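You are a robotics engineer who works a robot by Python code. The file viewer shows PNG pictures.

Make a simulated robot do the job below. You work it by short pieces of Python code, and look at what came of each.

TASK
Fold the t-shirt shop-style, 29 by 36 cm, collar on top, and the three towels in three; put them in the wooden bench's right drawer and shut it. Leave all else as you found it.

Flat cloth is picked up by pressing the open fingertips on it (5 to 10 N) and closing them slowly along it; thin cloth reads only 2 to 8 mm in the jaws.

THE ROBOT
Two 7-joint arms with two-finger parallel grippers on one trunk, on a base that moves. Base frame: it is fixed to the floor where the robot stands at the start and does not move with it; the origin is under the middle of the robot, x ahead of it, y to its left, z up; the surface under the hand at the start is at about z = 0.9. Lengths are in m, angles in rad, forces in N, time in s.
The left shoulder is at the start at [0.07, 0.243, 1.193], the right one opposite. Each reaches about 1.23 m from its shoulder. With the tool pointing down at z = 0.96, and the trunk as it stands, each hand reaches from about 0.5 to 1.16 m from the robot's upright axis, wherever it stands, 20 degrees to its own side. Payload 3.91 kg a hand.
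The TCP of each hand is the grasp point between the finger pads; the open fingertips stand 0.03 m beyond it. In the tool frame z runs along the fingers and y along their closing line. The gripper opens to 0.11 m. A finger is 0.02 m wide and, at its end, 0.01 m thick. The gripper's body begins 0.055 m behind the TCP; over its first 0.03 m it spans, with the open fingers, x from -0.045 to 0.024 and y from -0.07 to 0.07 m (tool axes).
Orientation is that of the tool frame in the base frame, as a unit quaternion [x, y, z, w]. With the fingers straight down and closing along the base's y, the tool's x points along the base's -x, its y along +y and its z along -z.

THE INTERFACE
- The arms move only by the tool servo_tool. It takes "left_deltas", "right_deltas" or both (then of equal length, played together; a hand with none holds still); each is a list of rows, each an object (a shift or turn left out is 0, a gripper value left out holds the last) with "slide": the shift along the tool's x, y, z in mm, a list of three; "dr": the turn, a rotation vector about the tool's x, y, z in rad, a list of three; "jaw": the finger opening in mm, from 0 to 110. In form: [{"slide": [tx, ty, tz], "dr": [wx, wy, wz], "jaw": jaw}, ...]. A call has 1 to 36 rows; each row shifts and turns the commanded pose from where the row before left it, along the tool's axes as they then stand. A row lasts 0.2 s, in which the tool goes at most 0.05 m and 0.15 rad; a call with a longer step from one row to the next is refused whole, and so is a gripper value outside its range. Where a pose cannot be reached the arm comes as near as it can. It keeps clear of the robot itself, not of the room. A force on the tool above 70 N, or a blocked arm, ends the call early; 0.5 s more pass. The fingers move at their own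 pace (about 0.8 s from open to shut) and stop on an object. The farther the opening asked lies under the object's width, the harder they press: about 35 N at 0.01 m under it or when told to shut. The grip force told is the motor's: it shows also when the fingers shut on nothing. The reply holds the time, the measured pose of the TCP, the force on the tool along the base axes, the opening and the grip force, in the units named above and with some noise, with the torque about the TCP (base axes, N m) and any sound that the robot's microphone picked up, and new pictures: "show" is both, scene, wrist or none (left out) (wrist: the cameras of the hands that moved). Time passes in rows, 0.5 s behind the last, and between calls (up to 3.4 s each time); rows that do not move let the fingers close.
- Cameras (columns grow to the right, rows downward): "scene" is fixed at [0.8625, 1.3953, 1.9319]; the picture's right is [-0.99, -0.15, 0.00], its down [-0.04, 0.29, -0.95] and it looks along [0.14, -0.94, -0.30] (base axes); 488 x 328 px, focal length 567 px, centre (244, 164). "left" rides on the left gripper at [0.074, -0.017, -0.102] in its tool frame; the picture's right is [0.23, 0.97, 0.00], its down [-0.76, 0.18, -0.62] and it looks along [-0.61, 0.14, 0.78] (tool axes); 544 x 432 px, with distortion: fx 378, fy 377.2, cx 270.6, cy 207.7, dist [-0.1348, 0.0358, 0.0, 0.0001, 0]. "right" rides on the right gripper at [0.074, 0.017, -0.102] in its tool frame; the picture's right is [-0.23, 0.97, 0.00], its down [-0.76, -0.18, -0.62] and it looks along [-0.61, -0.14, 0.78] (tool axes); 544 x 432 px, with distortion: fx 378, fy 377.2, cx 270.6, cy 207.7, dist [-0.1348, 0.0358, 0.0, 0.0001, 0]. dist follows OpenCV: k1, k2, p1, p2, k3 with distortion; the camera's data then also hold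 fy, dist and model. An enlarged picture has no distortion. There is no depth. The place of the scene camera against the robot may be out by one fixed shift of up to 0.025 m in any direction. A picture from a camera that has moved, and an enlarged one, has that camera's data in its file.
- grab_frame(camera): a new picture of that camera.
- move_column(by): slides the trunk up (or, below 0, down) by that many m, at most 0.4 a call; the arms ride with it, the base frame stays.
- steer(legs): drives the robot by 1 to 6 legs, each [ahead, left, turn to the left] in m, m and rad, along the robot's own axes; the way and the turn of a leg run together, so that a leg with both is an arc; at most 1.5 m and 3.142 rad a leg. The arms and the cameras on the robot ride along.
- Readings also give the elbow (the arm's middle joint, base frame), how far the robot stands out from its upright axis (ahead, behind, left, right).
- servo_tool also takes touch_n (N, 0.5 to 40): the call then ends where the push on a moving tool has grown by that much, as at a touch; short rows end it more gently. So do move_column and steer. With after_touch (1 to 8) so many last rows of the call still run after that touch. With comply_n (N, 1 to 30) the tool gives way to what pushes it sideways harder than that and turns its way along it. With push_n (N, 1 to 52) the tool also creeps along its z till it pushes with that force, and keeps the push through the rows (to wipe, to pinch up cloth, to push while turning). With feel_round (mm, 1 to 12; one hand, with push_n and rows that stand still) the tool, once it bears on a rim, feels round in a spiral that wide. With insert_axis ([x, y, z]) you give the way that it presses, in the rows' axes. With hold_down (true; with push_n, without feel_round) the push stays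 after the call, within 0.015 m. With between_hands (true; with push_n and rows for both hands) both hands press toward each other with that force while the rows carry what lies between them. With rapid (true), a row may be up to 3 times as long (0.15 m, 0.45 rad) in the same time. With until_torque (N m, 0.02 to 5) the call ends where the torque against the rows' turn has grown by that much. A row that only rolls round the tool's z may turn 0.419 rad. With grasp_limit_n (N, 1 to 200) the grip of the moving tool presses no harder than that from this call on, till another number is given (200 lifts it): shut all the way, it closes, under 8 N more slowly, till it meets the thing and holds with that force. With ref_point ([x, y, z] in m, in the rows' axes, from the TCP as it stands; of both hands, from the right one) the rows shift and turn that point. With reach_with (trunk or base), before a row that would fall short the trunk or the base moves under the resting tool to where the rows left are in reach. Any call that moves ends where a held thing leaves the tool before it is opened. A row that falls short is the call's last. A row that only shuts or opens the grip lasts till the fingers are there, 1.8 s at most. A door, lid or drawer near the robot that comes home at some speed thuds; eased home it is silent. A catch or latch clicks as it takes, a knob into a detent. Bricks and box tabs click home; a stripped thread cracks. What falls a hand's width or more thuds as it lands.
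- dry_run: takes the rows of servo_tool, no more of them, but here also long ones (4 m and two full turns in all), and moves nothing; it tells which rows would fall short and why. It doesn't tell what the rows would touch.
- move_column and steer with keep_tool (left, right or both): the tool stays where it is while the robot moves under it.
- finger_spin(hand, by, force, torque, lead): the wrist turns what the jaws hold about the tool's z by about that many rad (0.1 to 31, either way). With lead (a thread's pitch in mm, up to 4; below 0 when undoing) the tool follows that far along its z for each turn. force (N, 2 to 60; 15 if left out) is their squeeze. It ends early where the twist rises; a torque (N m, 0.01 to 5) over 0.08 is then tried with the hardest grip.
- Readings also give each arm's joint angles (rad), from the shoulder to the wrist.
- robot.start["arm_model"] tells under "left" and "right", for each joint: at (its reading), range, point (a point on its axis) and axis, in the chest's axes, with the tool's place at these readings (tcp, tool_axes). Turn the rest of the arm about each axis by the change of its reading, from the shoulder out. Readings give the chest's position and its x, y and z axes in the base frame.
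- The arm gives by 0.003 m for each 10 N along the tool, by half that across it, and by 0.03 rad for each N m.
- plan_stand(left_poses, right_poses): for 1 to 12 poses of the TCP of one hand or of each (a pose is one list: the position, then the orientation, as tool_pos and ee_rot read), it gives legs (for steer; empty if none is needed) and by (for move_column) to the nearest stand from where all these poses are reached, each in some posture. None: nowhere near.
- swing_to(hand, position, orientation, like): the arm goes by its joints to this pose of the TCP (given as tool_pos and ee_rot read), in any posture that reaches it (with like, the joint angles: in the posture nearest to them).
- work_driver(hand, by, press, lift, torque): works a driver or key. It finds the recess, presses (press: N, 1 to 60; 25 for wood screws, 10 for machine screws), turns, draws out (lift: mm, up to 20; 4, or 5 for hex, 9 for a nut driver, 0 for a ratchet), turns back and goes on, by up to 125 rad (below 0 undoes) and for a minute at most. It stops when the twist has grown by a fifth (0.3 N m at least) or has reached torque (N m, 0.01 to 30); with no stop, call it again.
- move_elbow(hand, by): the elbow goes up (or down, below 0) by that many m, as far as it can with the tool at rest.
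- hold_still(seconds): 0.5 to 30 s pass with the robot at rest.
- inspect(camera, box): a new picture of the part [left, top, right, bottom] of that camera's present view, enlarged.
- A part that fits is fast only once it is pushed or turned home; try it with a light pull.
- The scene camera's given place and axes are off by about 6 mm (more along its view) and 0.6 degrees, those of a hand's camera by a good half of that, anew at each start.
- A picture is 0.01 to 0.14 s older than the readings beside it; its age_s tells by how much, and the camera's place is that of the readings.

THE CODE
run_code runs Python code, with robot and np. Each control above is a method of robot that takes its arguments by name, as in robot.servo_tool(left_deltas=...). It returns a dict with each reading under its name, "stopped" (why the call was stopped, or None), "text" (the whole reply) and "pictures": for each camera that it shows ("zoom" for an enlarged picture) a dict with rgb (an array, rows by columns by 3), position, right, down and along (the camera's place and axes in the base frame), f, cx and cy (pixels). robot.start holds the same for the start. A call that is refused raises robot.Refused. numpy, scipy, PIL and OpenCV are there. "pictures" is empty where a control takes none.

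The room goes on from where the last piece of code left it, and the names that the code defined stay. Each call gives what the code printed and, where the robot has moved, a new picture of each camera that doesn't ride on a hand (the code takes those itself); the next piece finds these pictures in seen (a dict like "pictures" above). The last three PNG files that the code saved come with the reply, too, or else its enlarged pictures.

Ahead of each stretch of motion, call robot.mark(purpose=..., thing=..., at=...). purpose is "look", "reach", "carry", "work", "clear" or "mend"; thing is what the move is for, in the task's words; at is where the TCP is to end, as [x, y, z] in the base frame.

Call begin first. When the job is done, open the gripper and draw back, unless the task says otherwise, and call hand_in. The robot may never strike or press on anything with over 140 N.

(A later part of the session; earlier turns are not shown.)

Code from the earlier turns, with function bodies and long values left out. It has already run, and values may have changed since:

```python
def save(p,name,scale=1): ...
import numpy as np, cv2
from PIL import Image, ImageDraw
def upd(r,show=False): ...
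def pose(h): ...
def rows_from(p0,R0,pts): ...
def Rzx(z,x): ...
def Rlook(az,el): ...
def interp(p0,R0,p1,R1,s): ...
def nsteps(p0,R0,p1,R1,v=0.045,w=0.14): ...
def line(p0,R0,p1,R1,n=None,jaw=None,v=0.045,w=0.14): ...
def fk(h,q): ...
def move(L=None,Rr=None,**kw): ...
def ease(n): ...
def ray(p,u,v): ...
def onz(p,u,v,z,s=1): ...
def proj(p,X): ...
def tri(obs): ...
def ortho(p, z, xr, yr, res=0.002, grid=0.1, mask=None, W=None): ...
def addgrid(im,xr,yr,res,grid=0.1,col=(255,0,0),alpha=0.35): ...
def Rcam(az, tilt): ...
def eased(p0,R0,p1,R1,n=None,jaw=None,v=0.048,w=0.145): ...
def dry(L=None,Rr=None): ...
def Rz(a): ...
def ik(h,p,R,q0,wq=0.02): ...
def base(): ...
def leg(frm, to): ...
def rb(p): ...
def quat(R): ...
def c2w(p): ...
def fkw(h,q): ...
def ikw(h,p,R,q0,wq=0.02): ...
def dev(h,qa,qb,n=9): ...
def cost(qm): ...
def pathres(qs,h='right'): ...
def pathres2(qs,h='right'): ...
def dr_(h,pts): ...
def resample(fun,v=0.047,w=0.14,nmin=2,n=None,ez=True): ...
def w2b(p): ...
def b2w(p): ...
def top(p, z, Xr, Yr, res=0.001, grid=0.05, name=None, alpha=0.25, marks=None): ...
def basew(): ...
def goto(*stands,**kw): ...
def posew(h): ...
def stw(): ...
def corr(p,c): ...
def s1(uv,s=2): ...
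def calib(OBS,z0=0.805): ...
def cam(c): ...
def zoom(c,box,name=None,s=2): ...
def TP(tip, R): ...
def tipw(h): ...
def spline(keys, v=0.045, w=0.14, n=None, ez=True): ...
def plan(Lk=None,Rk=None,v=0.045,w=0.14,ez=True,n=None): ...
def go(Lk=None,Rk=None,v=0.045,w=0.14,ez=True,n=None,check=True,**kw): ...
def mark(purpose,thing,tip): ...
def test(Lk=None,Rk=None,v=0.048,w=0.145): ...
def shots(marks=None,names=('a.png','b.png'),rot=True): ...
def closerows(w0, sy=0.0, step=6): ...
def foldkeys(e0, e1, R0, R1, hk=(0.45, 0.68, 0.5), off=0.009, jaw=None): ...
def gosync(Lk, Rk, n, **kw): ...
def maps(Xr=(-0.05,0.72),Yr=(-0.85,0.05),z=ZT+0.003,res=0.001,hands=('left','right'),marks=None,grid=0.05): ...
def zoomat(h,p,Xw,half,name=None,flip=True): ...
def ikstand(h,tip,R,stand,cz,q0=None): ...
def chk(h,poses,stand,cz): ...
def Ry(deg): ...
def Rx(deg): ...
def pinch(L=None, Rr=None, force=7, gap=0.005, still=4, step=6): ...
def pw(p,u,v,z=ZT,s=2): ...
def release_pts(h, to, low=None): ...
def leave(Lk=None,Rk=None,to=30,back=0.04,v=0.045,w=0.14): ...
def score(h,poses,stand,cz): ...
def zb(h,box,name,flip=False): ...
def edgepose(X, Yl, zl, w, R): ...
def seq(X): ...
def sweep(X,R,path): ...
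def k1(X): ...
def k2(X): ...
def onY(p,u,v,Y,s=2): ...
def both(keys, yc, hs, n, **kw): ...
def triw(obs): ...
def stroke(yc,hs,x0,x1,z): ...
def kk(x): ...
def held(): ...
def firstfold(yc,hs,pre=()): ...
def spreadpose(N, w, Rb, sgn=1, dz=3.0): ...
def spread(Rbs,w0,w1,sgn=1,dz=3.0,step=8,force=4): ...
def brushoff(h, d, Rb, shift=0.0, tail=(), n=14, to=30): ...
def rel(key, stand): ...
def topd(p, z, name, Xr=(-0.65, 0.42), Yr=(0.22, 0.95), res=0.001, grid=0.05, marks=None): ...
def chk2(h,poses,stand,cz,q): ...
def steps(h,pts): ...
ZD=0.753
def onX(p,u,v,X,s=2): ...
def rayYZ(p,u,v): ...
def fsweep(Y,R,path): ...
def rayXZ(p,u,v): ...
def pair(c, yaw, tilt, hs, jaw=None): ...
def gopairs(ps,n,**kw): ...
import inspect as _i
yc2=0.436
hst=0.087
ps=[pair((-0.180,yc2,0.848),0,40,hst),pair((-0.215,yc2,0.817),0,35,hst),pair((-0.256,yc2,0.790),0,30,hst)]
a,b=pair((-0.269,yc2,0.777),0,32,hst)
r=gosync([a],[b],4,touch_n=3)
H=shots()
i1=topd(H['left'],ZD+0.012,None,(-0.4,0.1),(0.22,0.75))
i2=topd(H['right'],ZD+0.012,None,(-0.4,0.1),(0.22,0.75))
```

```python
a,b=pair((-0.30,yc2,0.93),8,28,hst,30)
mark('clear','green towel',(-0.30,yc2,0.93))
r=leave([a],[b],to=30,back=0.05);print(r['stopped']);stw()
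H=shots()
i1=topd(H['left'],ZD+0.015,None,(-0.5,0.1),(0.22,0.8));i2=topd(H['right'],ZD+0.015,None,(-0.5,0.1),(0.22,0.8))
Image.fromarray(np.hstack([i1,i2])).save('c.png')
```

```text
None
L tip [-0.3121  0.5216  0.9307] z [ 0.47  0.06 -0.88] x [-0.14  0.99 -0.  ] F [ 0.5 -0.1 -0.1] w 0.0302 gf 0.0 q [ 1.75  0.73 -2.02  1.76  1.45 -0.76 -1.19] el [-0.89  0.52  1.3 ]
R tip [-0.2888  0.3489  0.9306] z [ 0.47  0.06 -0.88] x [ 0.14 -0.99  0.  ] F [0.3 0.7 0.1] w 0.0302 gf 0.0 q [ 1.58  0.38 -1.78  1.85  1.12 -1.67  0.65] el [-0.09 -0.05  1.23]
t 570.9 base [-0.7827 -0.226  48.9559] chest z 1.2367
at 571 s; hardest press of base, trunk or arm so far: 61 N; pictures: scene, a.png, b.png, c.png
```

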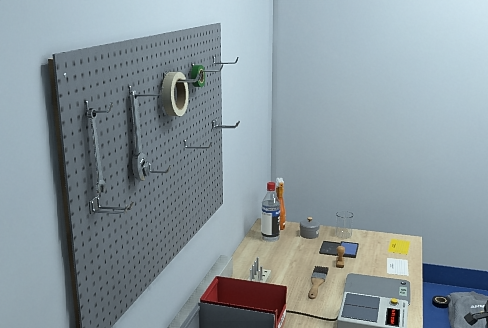

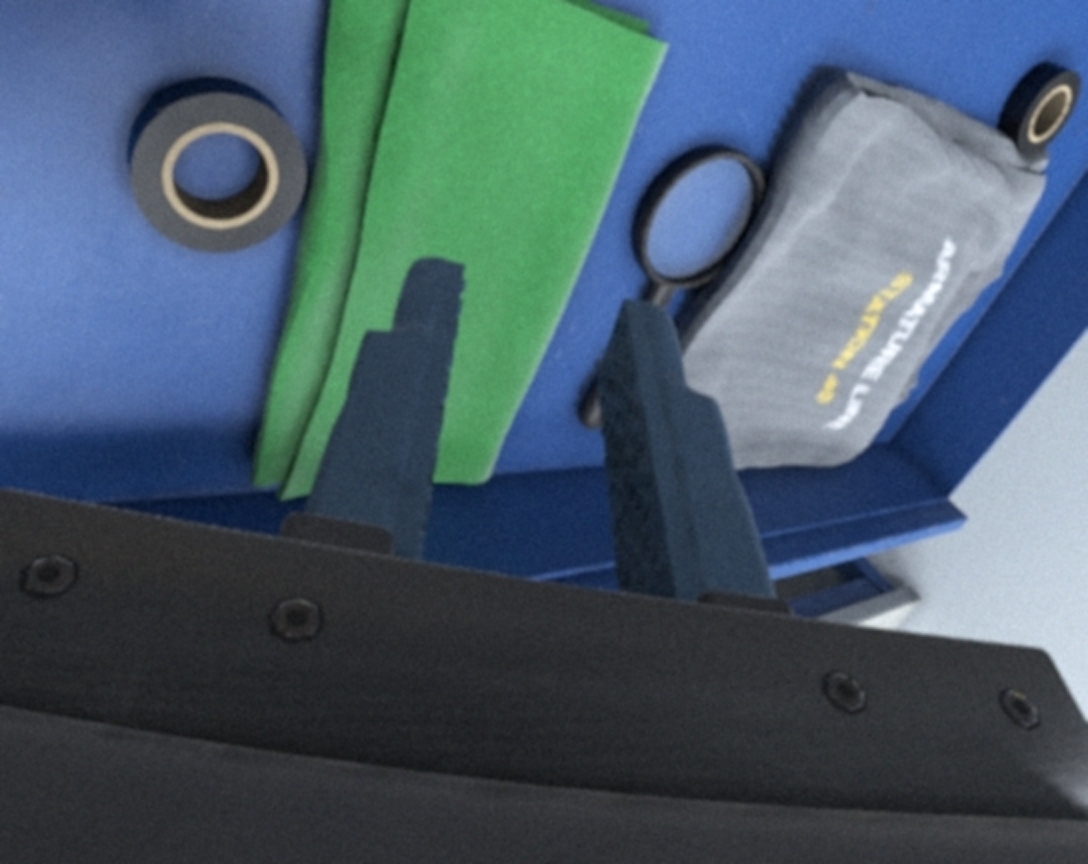

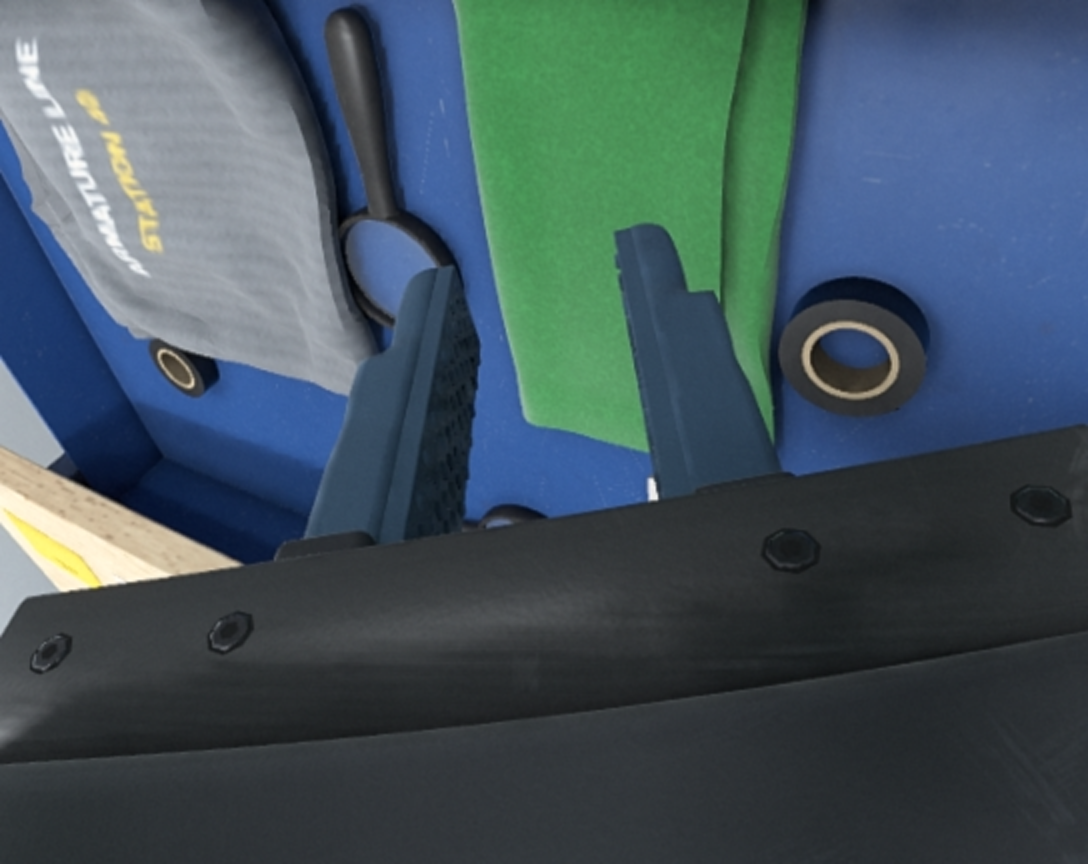

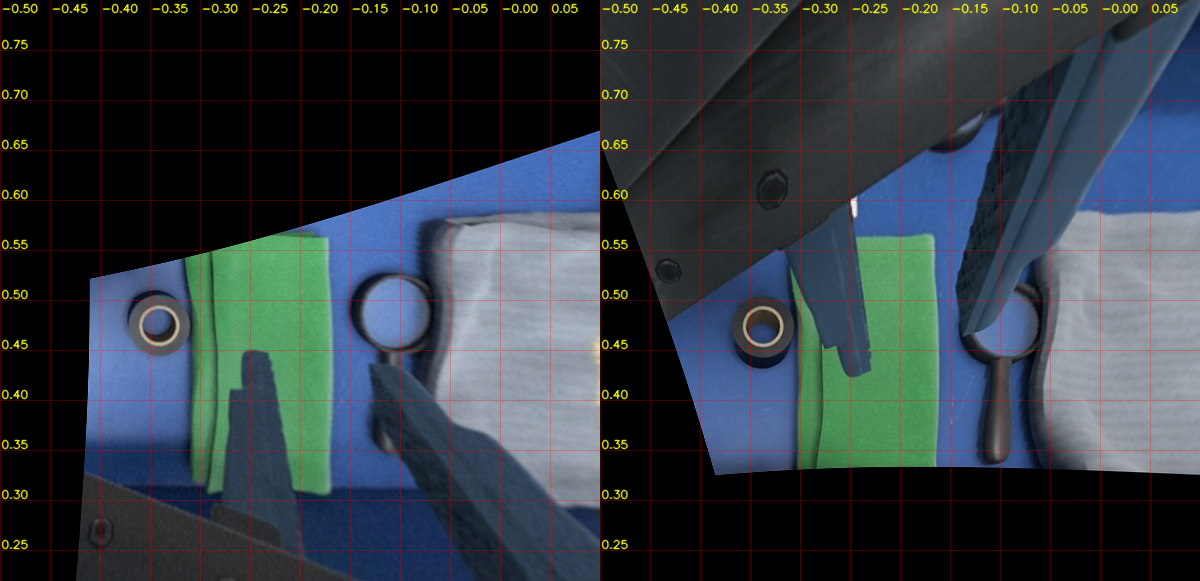

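```python
z1=zb('left',[110,150,260,270],'a.png')
z2=zb('left',[140,0,350,168],'b.png')
z3=zb('right',[300,0,450,120],'c.png')
```

```text
at 571 s; hardest press of base, trunk or arm so far: 61 N; pictures: a.png, b.png, c.png
```

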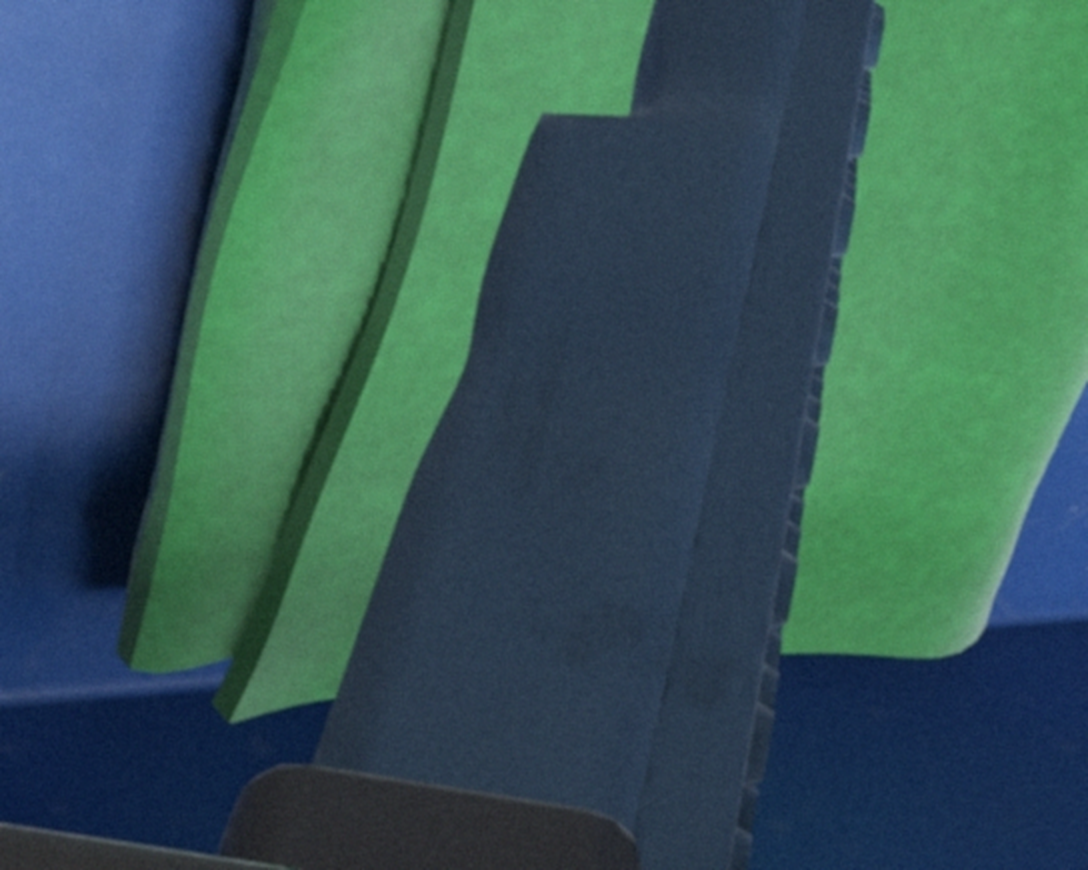

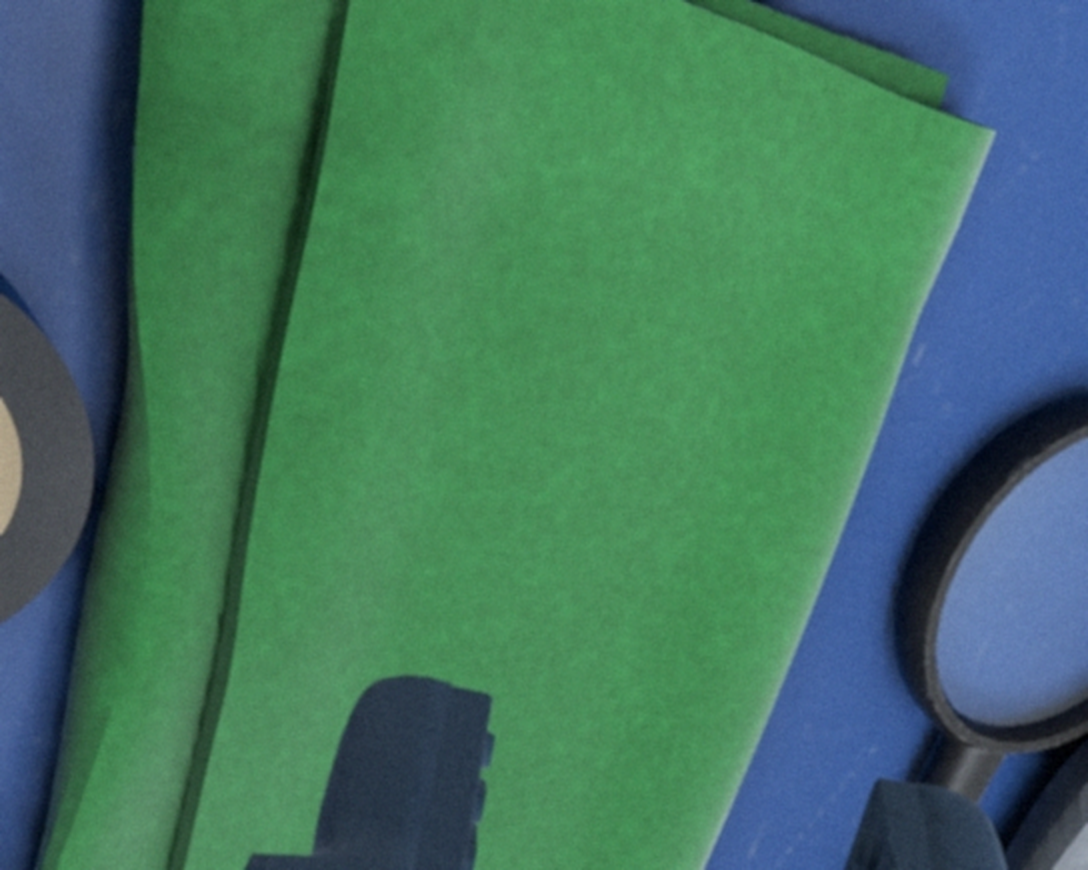

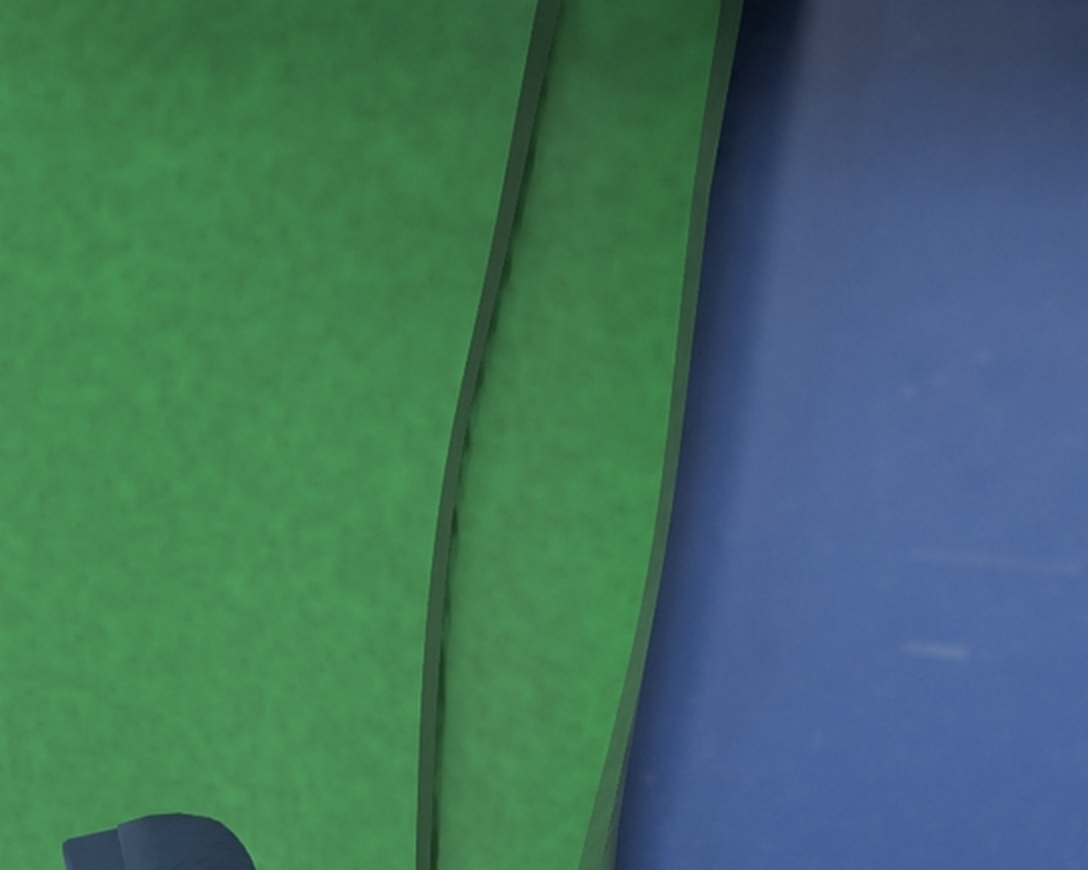

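```python
import types
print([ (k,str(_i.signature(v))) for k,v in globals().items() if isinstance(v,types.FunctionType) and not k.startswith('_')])
PY=(-0.755,-0.37,-9)
ycy=-0.5185
qL=np.array([1.75,0.73,-2.02,1.76,1.45,-0.76,-1.19]);qR=np.array([1.58,0.38,-1.78,1.85,1.12,-1.67,0.65])
for tilt in (25,35,45):
    print('tilt',tilt)
    P=[pair((0.15,ycy,0.92),0,tilt,0.07),pair((0.35,ycy,0.88),0,tilt,0.07),pair((0.36,ycy,0.81),0,tilt,0.07),pair((0.2,ycy,0.81),0,tilt,0.07),pair((0.045,ycy,0.81),0,tilt,0.07)]
    chk2('left',[p[0][:2] for p in P],PY,1.237,qL);chk2('right',[p[1][:2] for p in P],PY,1.237,qR)
```

```text
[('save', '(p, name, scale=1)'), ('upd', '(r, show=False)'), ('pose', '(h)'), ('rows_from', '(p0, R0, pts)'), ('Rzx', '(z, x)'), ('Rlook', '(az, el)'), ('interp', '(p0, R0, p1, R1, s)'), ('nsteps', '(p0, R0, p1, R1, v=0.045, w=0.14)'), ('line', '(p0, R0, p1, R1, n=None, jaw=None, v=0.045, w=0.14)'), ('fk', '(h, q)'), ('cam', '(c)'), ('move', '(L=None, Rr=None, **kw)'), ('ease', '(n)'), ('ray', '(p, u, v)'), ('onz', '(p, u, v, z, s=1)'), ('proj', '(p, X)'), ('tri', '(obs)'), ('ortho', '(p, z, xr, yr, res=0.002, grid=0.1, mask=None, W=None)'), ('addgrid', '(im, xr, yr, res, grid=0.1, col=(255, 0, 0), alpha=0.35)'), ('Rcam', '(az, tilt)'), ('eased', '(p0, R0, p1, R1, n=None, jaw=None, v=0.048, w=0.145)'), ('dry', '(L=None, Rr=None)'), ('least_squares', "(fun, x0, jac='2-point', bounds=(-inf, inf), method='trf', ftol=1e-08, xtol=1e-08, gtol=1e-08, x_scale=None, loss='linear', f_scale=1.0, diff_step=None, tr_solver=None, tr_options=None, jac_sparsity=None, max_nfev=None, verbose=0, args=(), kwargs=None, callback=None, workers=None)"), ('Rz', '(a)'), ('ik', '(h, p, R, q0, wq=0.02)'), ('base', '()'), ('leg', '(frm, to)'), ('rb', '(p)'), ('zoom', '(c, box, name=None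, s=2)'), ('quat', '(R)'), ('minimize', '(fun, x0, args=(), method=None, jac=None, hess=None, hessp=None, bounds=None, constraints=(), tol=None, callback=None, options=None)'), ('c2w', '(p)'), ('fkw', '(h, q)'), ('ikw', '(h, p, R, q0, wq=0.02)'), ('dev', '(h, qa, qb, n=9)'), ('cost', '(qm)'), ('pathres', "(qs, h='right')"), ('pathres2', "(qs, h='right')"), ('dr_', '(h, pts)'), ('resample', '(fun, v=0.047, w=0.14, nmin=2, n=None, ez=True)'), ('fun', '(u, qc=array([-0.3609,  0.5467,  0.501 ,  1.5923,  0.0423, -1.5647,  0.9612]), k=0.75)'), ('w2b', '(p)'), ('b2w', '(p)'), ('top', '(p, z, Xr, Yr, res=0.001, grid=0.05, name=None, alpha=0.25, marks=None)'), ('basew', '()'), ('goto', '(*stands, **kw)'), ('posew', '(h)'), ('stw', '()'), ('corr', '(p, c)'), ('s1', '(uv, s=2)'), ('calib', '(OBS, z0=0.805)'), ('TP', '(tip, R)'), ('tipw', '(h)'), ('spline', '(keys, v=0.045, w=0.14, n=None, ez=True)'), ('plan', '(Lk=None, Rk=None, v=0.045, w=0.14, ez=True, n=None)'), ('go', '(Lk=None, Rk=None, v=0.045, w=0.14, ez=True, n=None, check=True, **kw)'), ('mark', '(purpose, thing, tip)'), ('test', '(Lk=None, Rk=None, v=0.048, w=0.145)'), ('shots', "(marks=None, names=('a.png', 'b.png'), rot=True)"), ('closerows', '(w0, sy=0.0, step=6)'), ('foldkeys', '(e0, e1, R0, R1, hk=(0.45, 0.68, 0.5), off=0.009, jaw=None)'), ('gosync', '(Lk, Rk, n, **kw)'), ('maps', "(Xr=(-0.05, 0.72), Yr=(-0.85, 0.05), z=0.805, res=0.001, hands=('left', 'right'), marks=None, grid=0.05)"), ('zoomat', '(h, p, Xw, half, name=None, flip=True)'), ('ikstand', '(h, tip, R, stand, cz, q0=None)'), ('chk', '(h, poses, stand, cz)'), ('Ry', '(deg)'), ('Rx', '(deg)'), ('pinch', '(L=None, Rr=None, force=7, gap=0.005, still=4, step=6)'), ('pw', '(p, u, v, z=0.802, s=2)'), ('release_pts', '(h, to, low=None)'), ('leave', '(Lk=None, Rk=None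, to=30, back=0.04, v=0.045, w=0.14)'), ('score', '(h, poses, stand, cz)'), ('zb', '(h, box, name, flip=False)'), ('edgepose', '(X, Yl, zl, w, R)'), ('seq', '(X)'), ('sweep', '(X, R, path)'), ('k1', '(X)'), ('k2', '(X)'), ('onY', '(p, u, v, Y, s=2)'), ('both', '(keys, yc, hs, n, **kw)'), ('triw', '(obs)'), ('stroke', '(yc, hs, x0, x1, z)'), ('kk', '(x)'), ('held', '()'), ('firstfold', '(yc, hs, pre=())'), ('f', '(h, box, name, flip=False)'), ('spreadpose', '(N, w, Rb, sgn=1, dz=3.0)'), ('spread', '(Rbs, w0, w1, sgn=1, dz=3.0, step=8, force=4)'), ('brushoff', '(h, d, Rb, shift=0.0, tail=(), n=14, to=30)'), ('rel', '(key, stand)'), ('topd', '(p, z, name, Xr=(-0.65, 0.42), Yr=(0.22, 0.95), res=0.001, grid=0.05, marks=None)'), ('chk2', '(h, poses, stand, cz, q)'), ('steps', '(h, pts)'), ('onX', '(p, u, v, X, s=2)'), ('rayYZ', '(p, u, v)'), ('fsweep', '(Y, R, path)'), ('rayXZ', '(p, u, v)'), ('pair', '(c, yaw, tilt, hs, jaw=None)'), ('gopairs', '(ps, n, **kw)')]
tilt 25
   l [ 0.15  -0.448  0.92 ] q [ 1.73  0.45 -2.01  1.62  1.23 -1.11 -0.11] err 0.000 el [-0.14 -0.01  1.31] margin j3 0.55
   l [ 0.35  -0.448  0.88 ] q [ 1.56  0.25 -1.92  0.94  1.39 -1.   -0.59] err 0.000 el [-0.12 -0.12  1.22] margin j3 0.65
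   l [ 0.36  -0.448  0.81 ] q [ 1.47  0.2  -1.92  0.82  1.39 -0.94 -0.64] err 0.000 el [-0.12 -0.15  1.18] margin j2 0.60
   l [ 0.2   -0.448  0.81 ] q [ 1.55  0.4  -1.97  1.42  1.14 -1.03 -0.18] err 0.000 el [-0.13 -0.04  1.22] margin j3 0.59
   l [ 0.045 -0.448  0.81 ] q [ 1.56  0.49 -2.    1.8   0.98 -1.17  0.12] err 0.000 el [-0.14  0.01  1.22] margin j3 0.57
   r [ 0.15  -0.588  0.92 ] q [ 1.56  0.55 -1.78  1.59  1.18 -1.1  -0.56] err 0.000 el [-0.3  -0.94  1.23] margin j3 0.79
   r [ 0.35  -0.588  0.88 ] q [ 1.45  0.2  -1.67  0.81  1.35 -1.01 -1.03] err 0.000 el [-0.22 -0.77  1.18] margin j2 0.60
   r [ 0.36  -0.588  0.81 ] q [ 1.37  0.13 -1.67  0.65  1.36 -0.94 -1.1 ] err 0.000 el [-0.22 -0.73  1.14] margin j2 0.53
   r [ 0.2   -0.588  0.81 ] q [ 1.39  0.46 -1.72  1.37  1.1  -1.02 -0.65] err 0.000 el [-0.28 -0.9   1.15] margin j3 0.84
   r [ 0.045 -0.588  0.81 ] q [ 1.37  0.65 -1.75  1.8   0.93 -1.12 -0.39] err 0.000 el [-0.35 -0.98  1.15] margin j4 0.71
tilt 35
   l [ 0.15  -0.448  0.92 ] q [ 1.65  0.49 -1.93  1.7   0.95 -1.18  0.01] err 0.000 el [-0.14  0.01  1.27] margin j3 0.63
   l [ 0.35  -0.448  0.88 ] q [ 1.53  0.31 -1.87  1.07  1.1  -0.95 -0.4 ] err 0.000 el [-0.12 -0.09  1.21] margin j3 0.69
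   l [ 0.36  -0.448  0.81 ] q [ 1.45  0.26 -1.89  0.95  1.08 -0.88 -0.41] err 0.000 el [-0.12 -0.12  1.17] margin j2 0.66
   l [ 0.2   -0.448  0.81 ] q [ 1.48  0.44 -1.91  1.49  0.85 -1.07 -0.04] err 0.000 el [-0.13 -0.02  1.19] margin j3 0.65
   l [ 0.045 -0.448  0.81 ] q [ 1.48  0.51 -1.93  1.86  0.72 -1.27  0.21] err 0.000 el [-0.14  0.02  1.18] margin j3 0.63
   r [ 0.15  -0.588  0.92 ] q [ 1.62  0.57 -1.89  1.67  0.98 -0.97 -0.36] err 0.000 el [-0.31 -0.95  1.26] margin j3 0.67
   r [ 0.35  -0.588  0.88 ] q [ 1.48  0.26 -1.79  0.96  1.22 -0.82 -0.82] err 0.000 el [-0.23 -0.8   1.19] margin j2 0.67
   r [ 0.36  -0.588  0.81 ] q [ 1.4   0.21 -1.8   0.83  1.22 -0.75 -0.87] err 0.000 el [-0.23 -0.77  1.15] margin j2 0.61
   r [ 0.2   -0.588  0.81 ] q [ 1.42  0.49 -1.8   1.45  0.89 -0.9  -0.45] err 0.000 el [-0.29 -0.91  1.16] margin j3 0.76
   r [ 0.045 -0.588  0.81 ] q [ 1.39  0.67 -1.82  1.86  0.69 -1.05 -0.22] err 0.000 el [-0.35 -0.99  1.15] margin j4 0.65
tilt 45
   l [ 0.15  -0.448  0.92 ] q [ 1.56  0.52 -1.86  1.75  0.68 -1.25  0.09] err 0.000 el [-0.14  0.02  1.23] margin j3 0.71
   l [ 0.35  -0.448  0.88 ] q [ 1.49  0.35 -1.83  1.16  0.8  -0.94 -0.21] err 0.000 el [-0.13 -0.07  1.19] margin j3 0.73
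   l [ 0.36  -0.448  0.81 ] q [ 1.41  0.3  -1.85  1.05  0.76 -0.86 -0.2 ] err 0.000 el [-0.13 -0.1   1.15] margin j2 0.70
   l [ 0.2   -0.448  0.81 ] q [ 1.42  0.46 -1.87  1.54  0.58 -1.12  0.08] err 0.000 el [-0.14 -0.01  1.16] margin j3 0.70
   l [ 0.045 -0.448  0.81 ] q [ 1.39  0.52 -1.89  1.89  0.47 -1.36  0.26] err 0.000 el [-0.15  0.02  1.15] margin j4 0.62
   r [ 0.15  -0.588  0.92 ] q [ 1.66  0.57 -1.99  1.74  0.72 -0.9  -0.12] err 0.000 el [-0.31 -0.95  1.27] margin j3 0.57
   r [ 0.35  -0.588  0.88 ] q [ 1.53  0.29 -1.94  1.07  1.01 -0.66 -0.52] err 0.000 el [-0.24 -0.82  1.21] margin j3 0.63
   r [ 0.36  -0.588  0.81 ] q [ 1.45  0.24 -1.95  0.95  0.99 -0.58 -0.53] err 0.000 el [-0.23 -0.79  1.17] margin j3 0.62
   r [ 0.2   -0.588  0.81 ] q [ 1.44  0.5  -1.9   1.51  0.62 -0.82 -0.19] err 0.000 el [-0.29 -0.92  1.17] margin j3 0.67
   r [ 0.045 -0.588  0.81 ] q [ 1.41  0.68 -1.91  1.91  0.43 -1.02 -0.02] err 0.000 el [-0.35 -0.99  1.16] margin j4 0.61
at 571 s; hardest press of base, trunk or arm so far: 61 N; pictures: none, as the robot has not moved
```

```python
mark('reach','yellow towel',(0.37,ycy,0.82))
r=goto(PY);print(r['stopped']);stw()
H=maps((-0.05,0.55),(-0.85,-0.15),z=0.815)
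```

```text
None
L tip [ 0.1312 -0.3697  0.9309] z [ 0.31 -0.36 -0.88] x [0.77 0.64 0.  ] F [ 0.5 -0.3  0.1] w 0.0302 gf 0.0 q [ 1.75  0.73 -2.01  1.76  1.45 -0.76 -1.19] el [-0.18  0.12  1.3 ]
R tip [-0.0027 -0.4807  0.9307] z [ 0.3  -0.36 -0.88] x [-0.77 -0.64  0.  ] F [0.9 0.3 0.3] w 0.0302 gf 0.1 q [ 1.58  0.38 -1.78  1.85  1.12 -1.67  0.65] el [-0.24 -0.87  1.23]
t 574.2 base [-0.7472 -0.3698 -9.0274] chest z 1.2367
at 574 s; hardest press of base, trunk or arm so far: 61 N; pictures: scene, a.png, b.png
```

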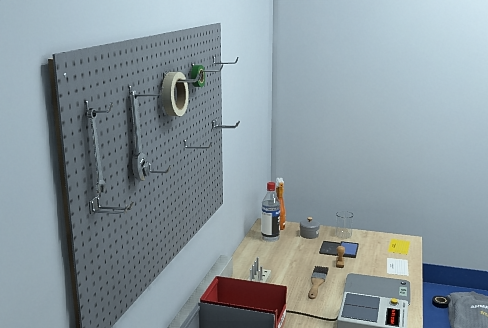

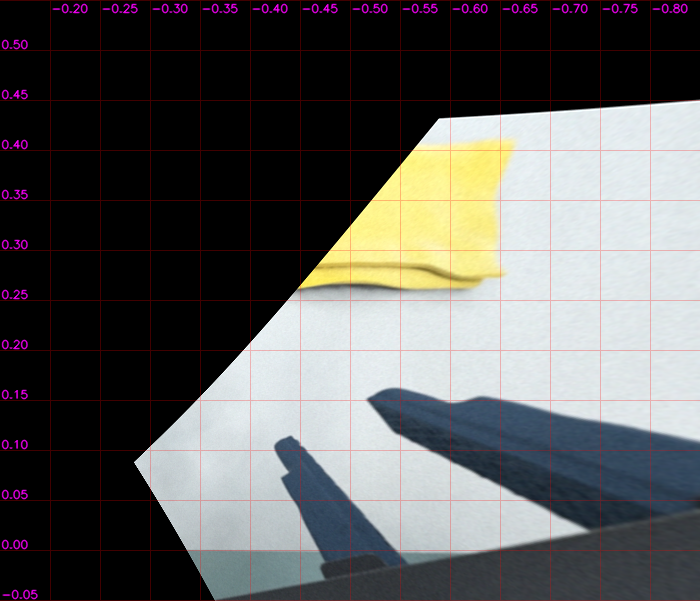

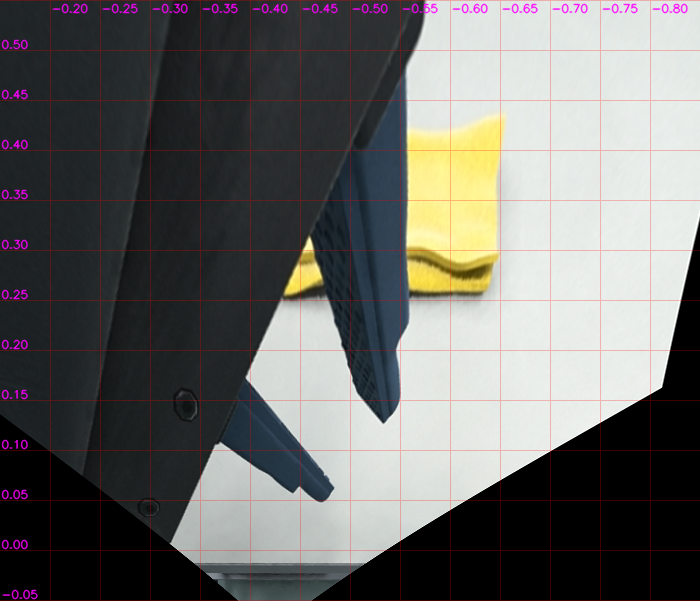

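```python
hsy=0.075
ps=[pair((0.26,-0.49,0.91),-14,30,0.08),pair((0.378,ycy,0.852),0,30,hsy)]
r=gopairs(ps,12);print(r['stopped']);stw()
H=maps((0.15,0.55),(-0.75,-0.3),z=0.82,res=0.0006)
```

```text
None
L tip [ 0.3776 -0.444   0.8518] z [ 0.5  -0.   -0.87] x [0. 1. 0.] F [-0.1  0.2  0. ] w 0.0302 gf 0.2 q [ 1.56  0.24 -2.    0.92  1.35 -0.89 -0.53] el [-0.1  -0.13  1.22]
R tip [ 0.3774 -0.5944  0.8521] z [ 0.5   0.   -0.87] x [ 0. -1. -0.] F [0.7 0.2 0.3] w 0.0302 gf 0.1 q [ 1.44  0.19 -1.71  0.77  1.31 -0.89 -1.01] el [-0.2  -0.77  1.16]
t 577.3 base [-0.7472 -0.3697 -8.9129] chest z 1.236
at 577 s; hardest press of base, trunk or arm so far: 61 N; pictures: scene, a.png, b.png
```

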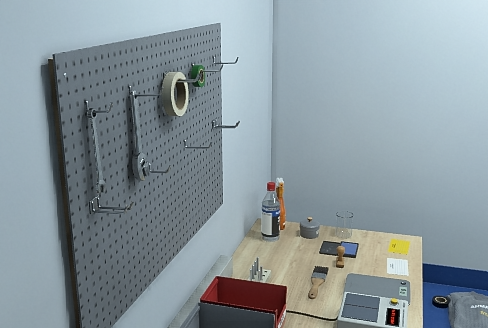

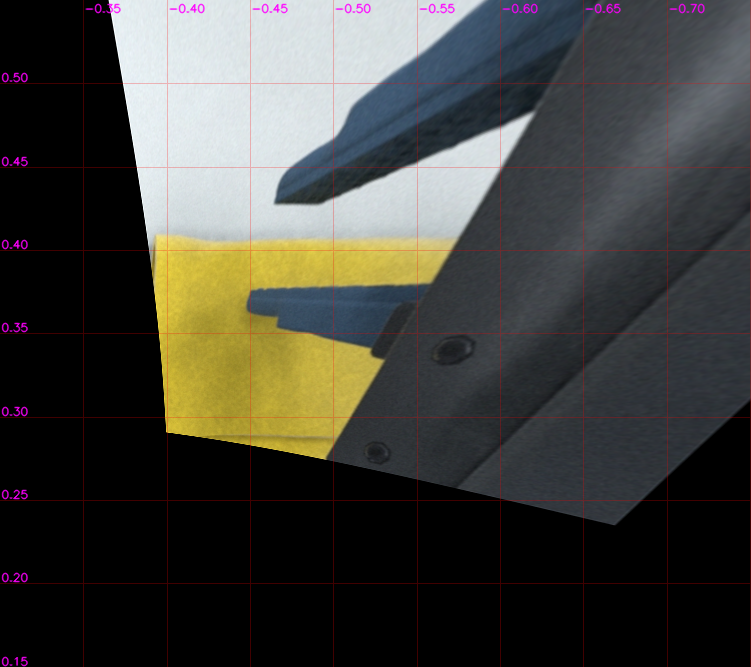

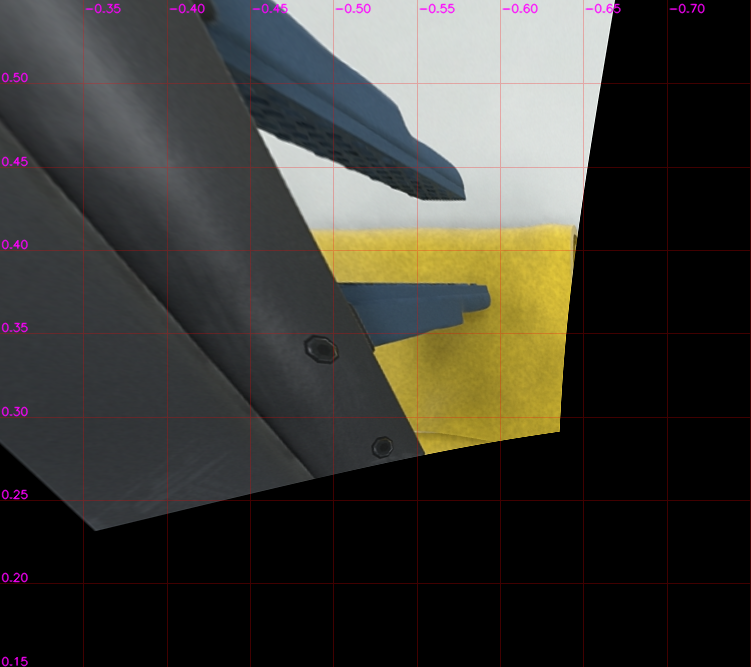

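```python
mark('work','yellow towel',(0.036,ycy,0.822))
ps=[pair((0.350,ycy,0.840),0,30,hsy),pair((0.346,ycy,0.830),0,30,hsy),pair((0.346,ycy,0.817),0,30,hsy)]
L=[(*TP(p[0][0],p[0][1]),None) for p in ps];Rr=[(*TP(p[1][0],p[1][1]),None) for p in ps]
r=move(L,Rr,touch_n=2.0);print(r['stopped']);stw()
H=shots()
```

```text
STOPPED: stopped in row 3 (right hand): the force on the tool changed by as much as was asked; the commanded pose now lies on the row's line, as far along as the tool got
stopped in row 3 (right hand): the force on the tool changed by as much as was asked; the commanded pose now lies on the row's line, as far along as the tool got
L tip [ 0.3462 -0.4437  0.8242] z [ 0.5  -0.   -0.87] x [0. 1. 0.] F [0.  0.4 1.3] w 0.0302 gf 0.1 q [ 1.56  0.27 -2.03  1.03  1.28 -0.88 -0.42] el [-0.11 -0.11  1.21]
R tip [ 0.3468 -0.5928  0.824 ] z [ 0.5   0.   -0.87] x [ 0. -1. -0.] F [0.6 0.2 2.8] w 0.0299 gf 0.0 q [ 1.43  0.25 -1.75  0.91  1.25 -0.86 -0.9 ] el [-0.22 -0.8   1.15]
t 580.0 base [-0.7472 -0.3697 -8.9129] chest z 1.237
at 580 s; hardest press of base, trunk or arm so far: 61 N; pictures: scene, a.png, b.png
```

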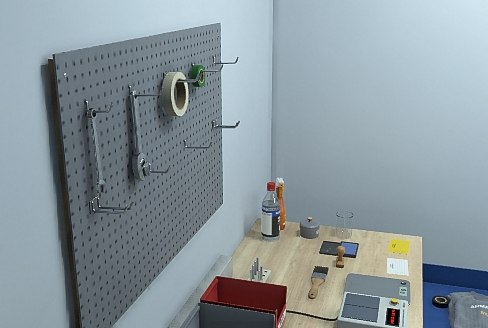

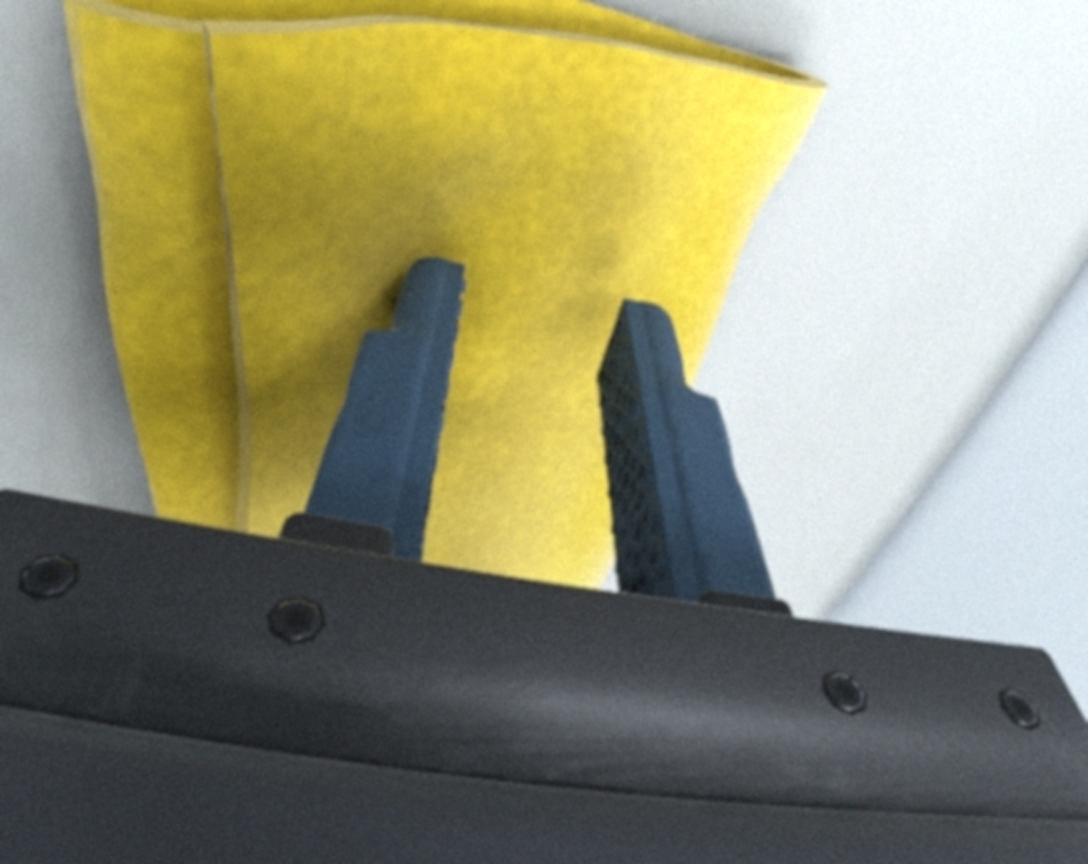

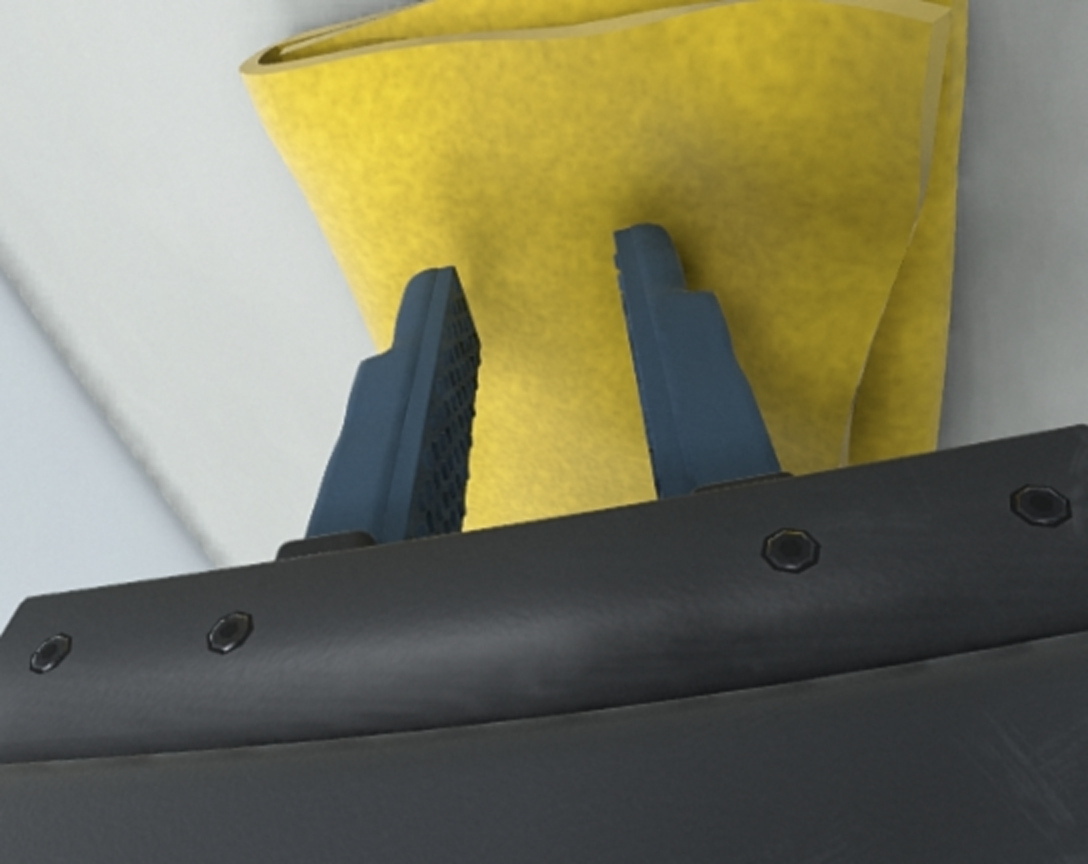

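```python
stw()
tl,Rl=tipw('left');tr,Rr_=tipw('right')
print(tl,tr)
r=gosync([(np.array([0.20,tl[1],0.8232]),Rl,None)],[(np.array([0.20,tr[1],0.8236]),Rr_,None)],10);print(r['stopped']);stw()
H=shots()
```

```text
L tip [ 0.3462 -0.4437  0.8242] z [ 0.5  -0.   -0.87] x [0. 1. 0.] F [0.  0.4 1.3] w 0.0302 gf 0.1 q [ 1.56  0.27 -2.03  1.03  1.28 -0.88 -0.42] el [-0.11 -0.11  1.21]
R tip [ 0.3468 -0.5928  0.824 ] z [ 0.5   0.   -0.87] x [ 0. -1. -0.] F [0.6 0.2 2.8] w 0.0299 gf 0.0 q [ 1.43  0.25 -1.75  0.91  1.25 -0.86 -0.9 ] el [-0.22 -0.8   1.15]
t 580.0 base [-0.7472 -0.3697 -8.9129] chest z 1.237
[ 0.3462 -0.4437  0.8242] [ 0.3468 -0.5928  0.824 ]
None
L tip [ 0.2    -0.4442  0.8227] z [ 0.5  -0.   -0.87] x [0. 1. 0.] F [ 0.5 -0.6  2.6] w 0.0302 gf 0.1 q [ 1.64  0.4  -2.1   1.5   1.06 -0.97 -0.04] el [-0.11 -0.04  1.25]
R tip [ 0.1997 -0.5931  0.8246] z [ 0.5   0.   -0.87] x [ 0. -1.  0.] F [0.8 0.4 1.9] w 0.0302 gf 0.0 q [ 1.47  0.49 -1.82  1.45  1.03 -0.95 -0.52] el [-0.27 -0.92  1.18]
t 583.1 base [-0.7472 -0.3697 -8.9129] chest z 1.2363
at 583 s; hardest press of base, trunk or arm so far: 61 N; pictures: scene, a.png, b.png
```

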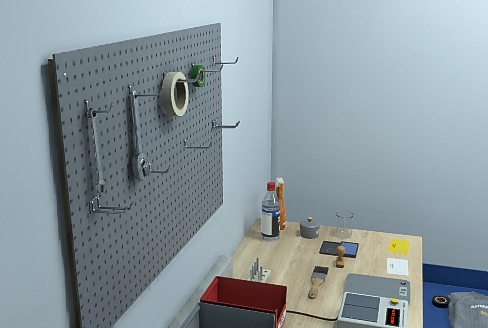

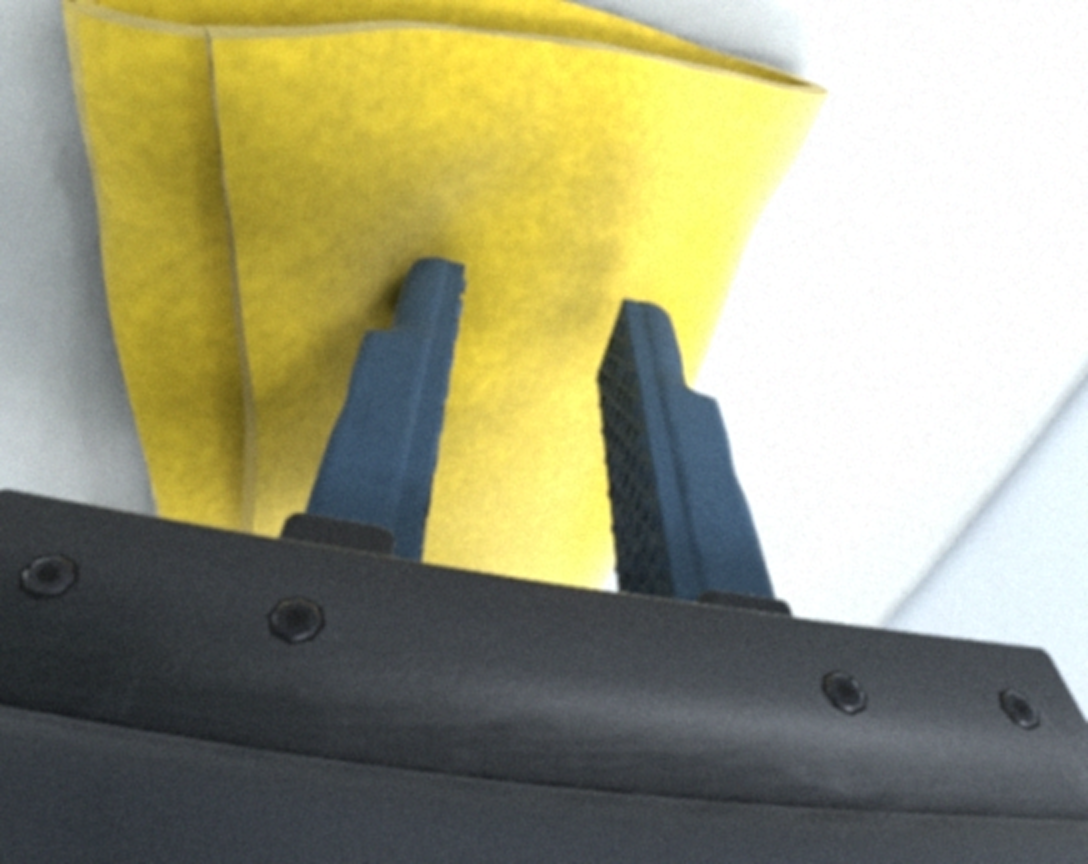

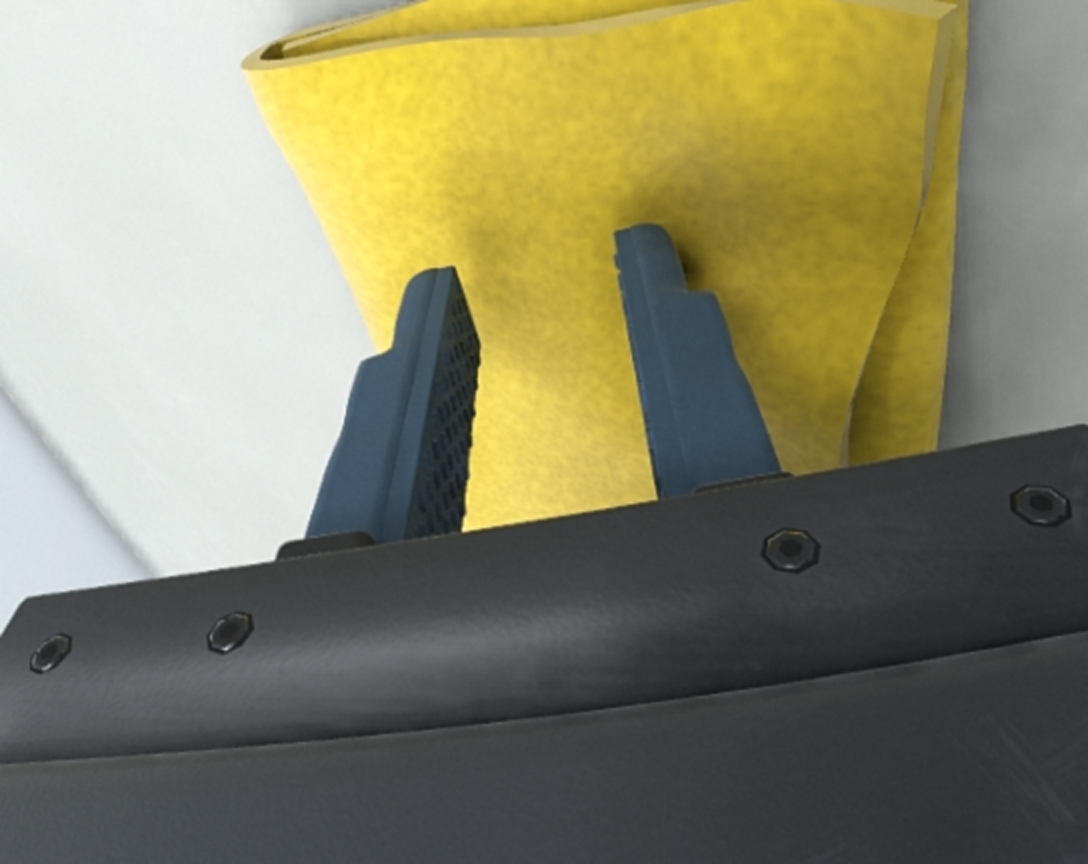

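```python
for nm,h,pts,z in [('L fold','left',[(68,5),(100,250),(150,490)],0.812),('L top edge','left',[(210,35),(230,250),(250,520)],0.818),('L far','left',[(822,92),(745,250)],0.815),
                 ('R fold','right',[(968,5),(955,250),(940,440)],0.812),('R top edge','right',[(950,10),(915,230),(848,440)],0.820),('R far','right',[(243,68),(340,270)],0.815)]:
    print(nm,[np.round(pw(H[h],u,v,z),3) for u,v in pts])
H=maps((0.05,0.35),(-0.70,-0.33),z=0.816,res=0.0005)
```

```text
L fold [array([ 0.122, -0.394,  0.812]), array([ 0.123, -0.43 ,  0.812]), array([ 0.126, -0.482,  0.812])]
L top edge [array([ 0.138, -0.396,  0.818]), array([ 0.141, -0.428,  0.818]), array([ 0.144, -0.49 ,  0.818])]
L far [array([ 0.265, -0.396,  0.815]), array([ 0.261, -0.436,  0.815])]
R fold [array([ 0.129, -0.639,  0.812]), array([ 0.128, -0.601,  0.812]), array([ 0.127, -0.56 ,  0.812])]
R top edge [array([ 0.13, -0.64,  0.82]), array([ 0.133, -0.608,  0.82 ]), array([ 0.143, -0.563,  0.82 ])]
R far [array([ 0.275, -0.643,  0.815]), array([ 0.27 , -0.589,  0.815])]
at 583 s; hardest press of base, trunk or arm so far: 61 N; pictures: a.png, b.png
```

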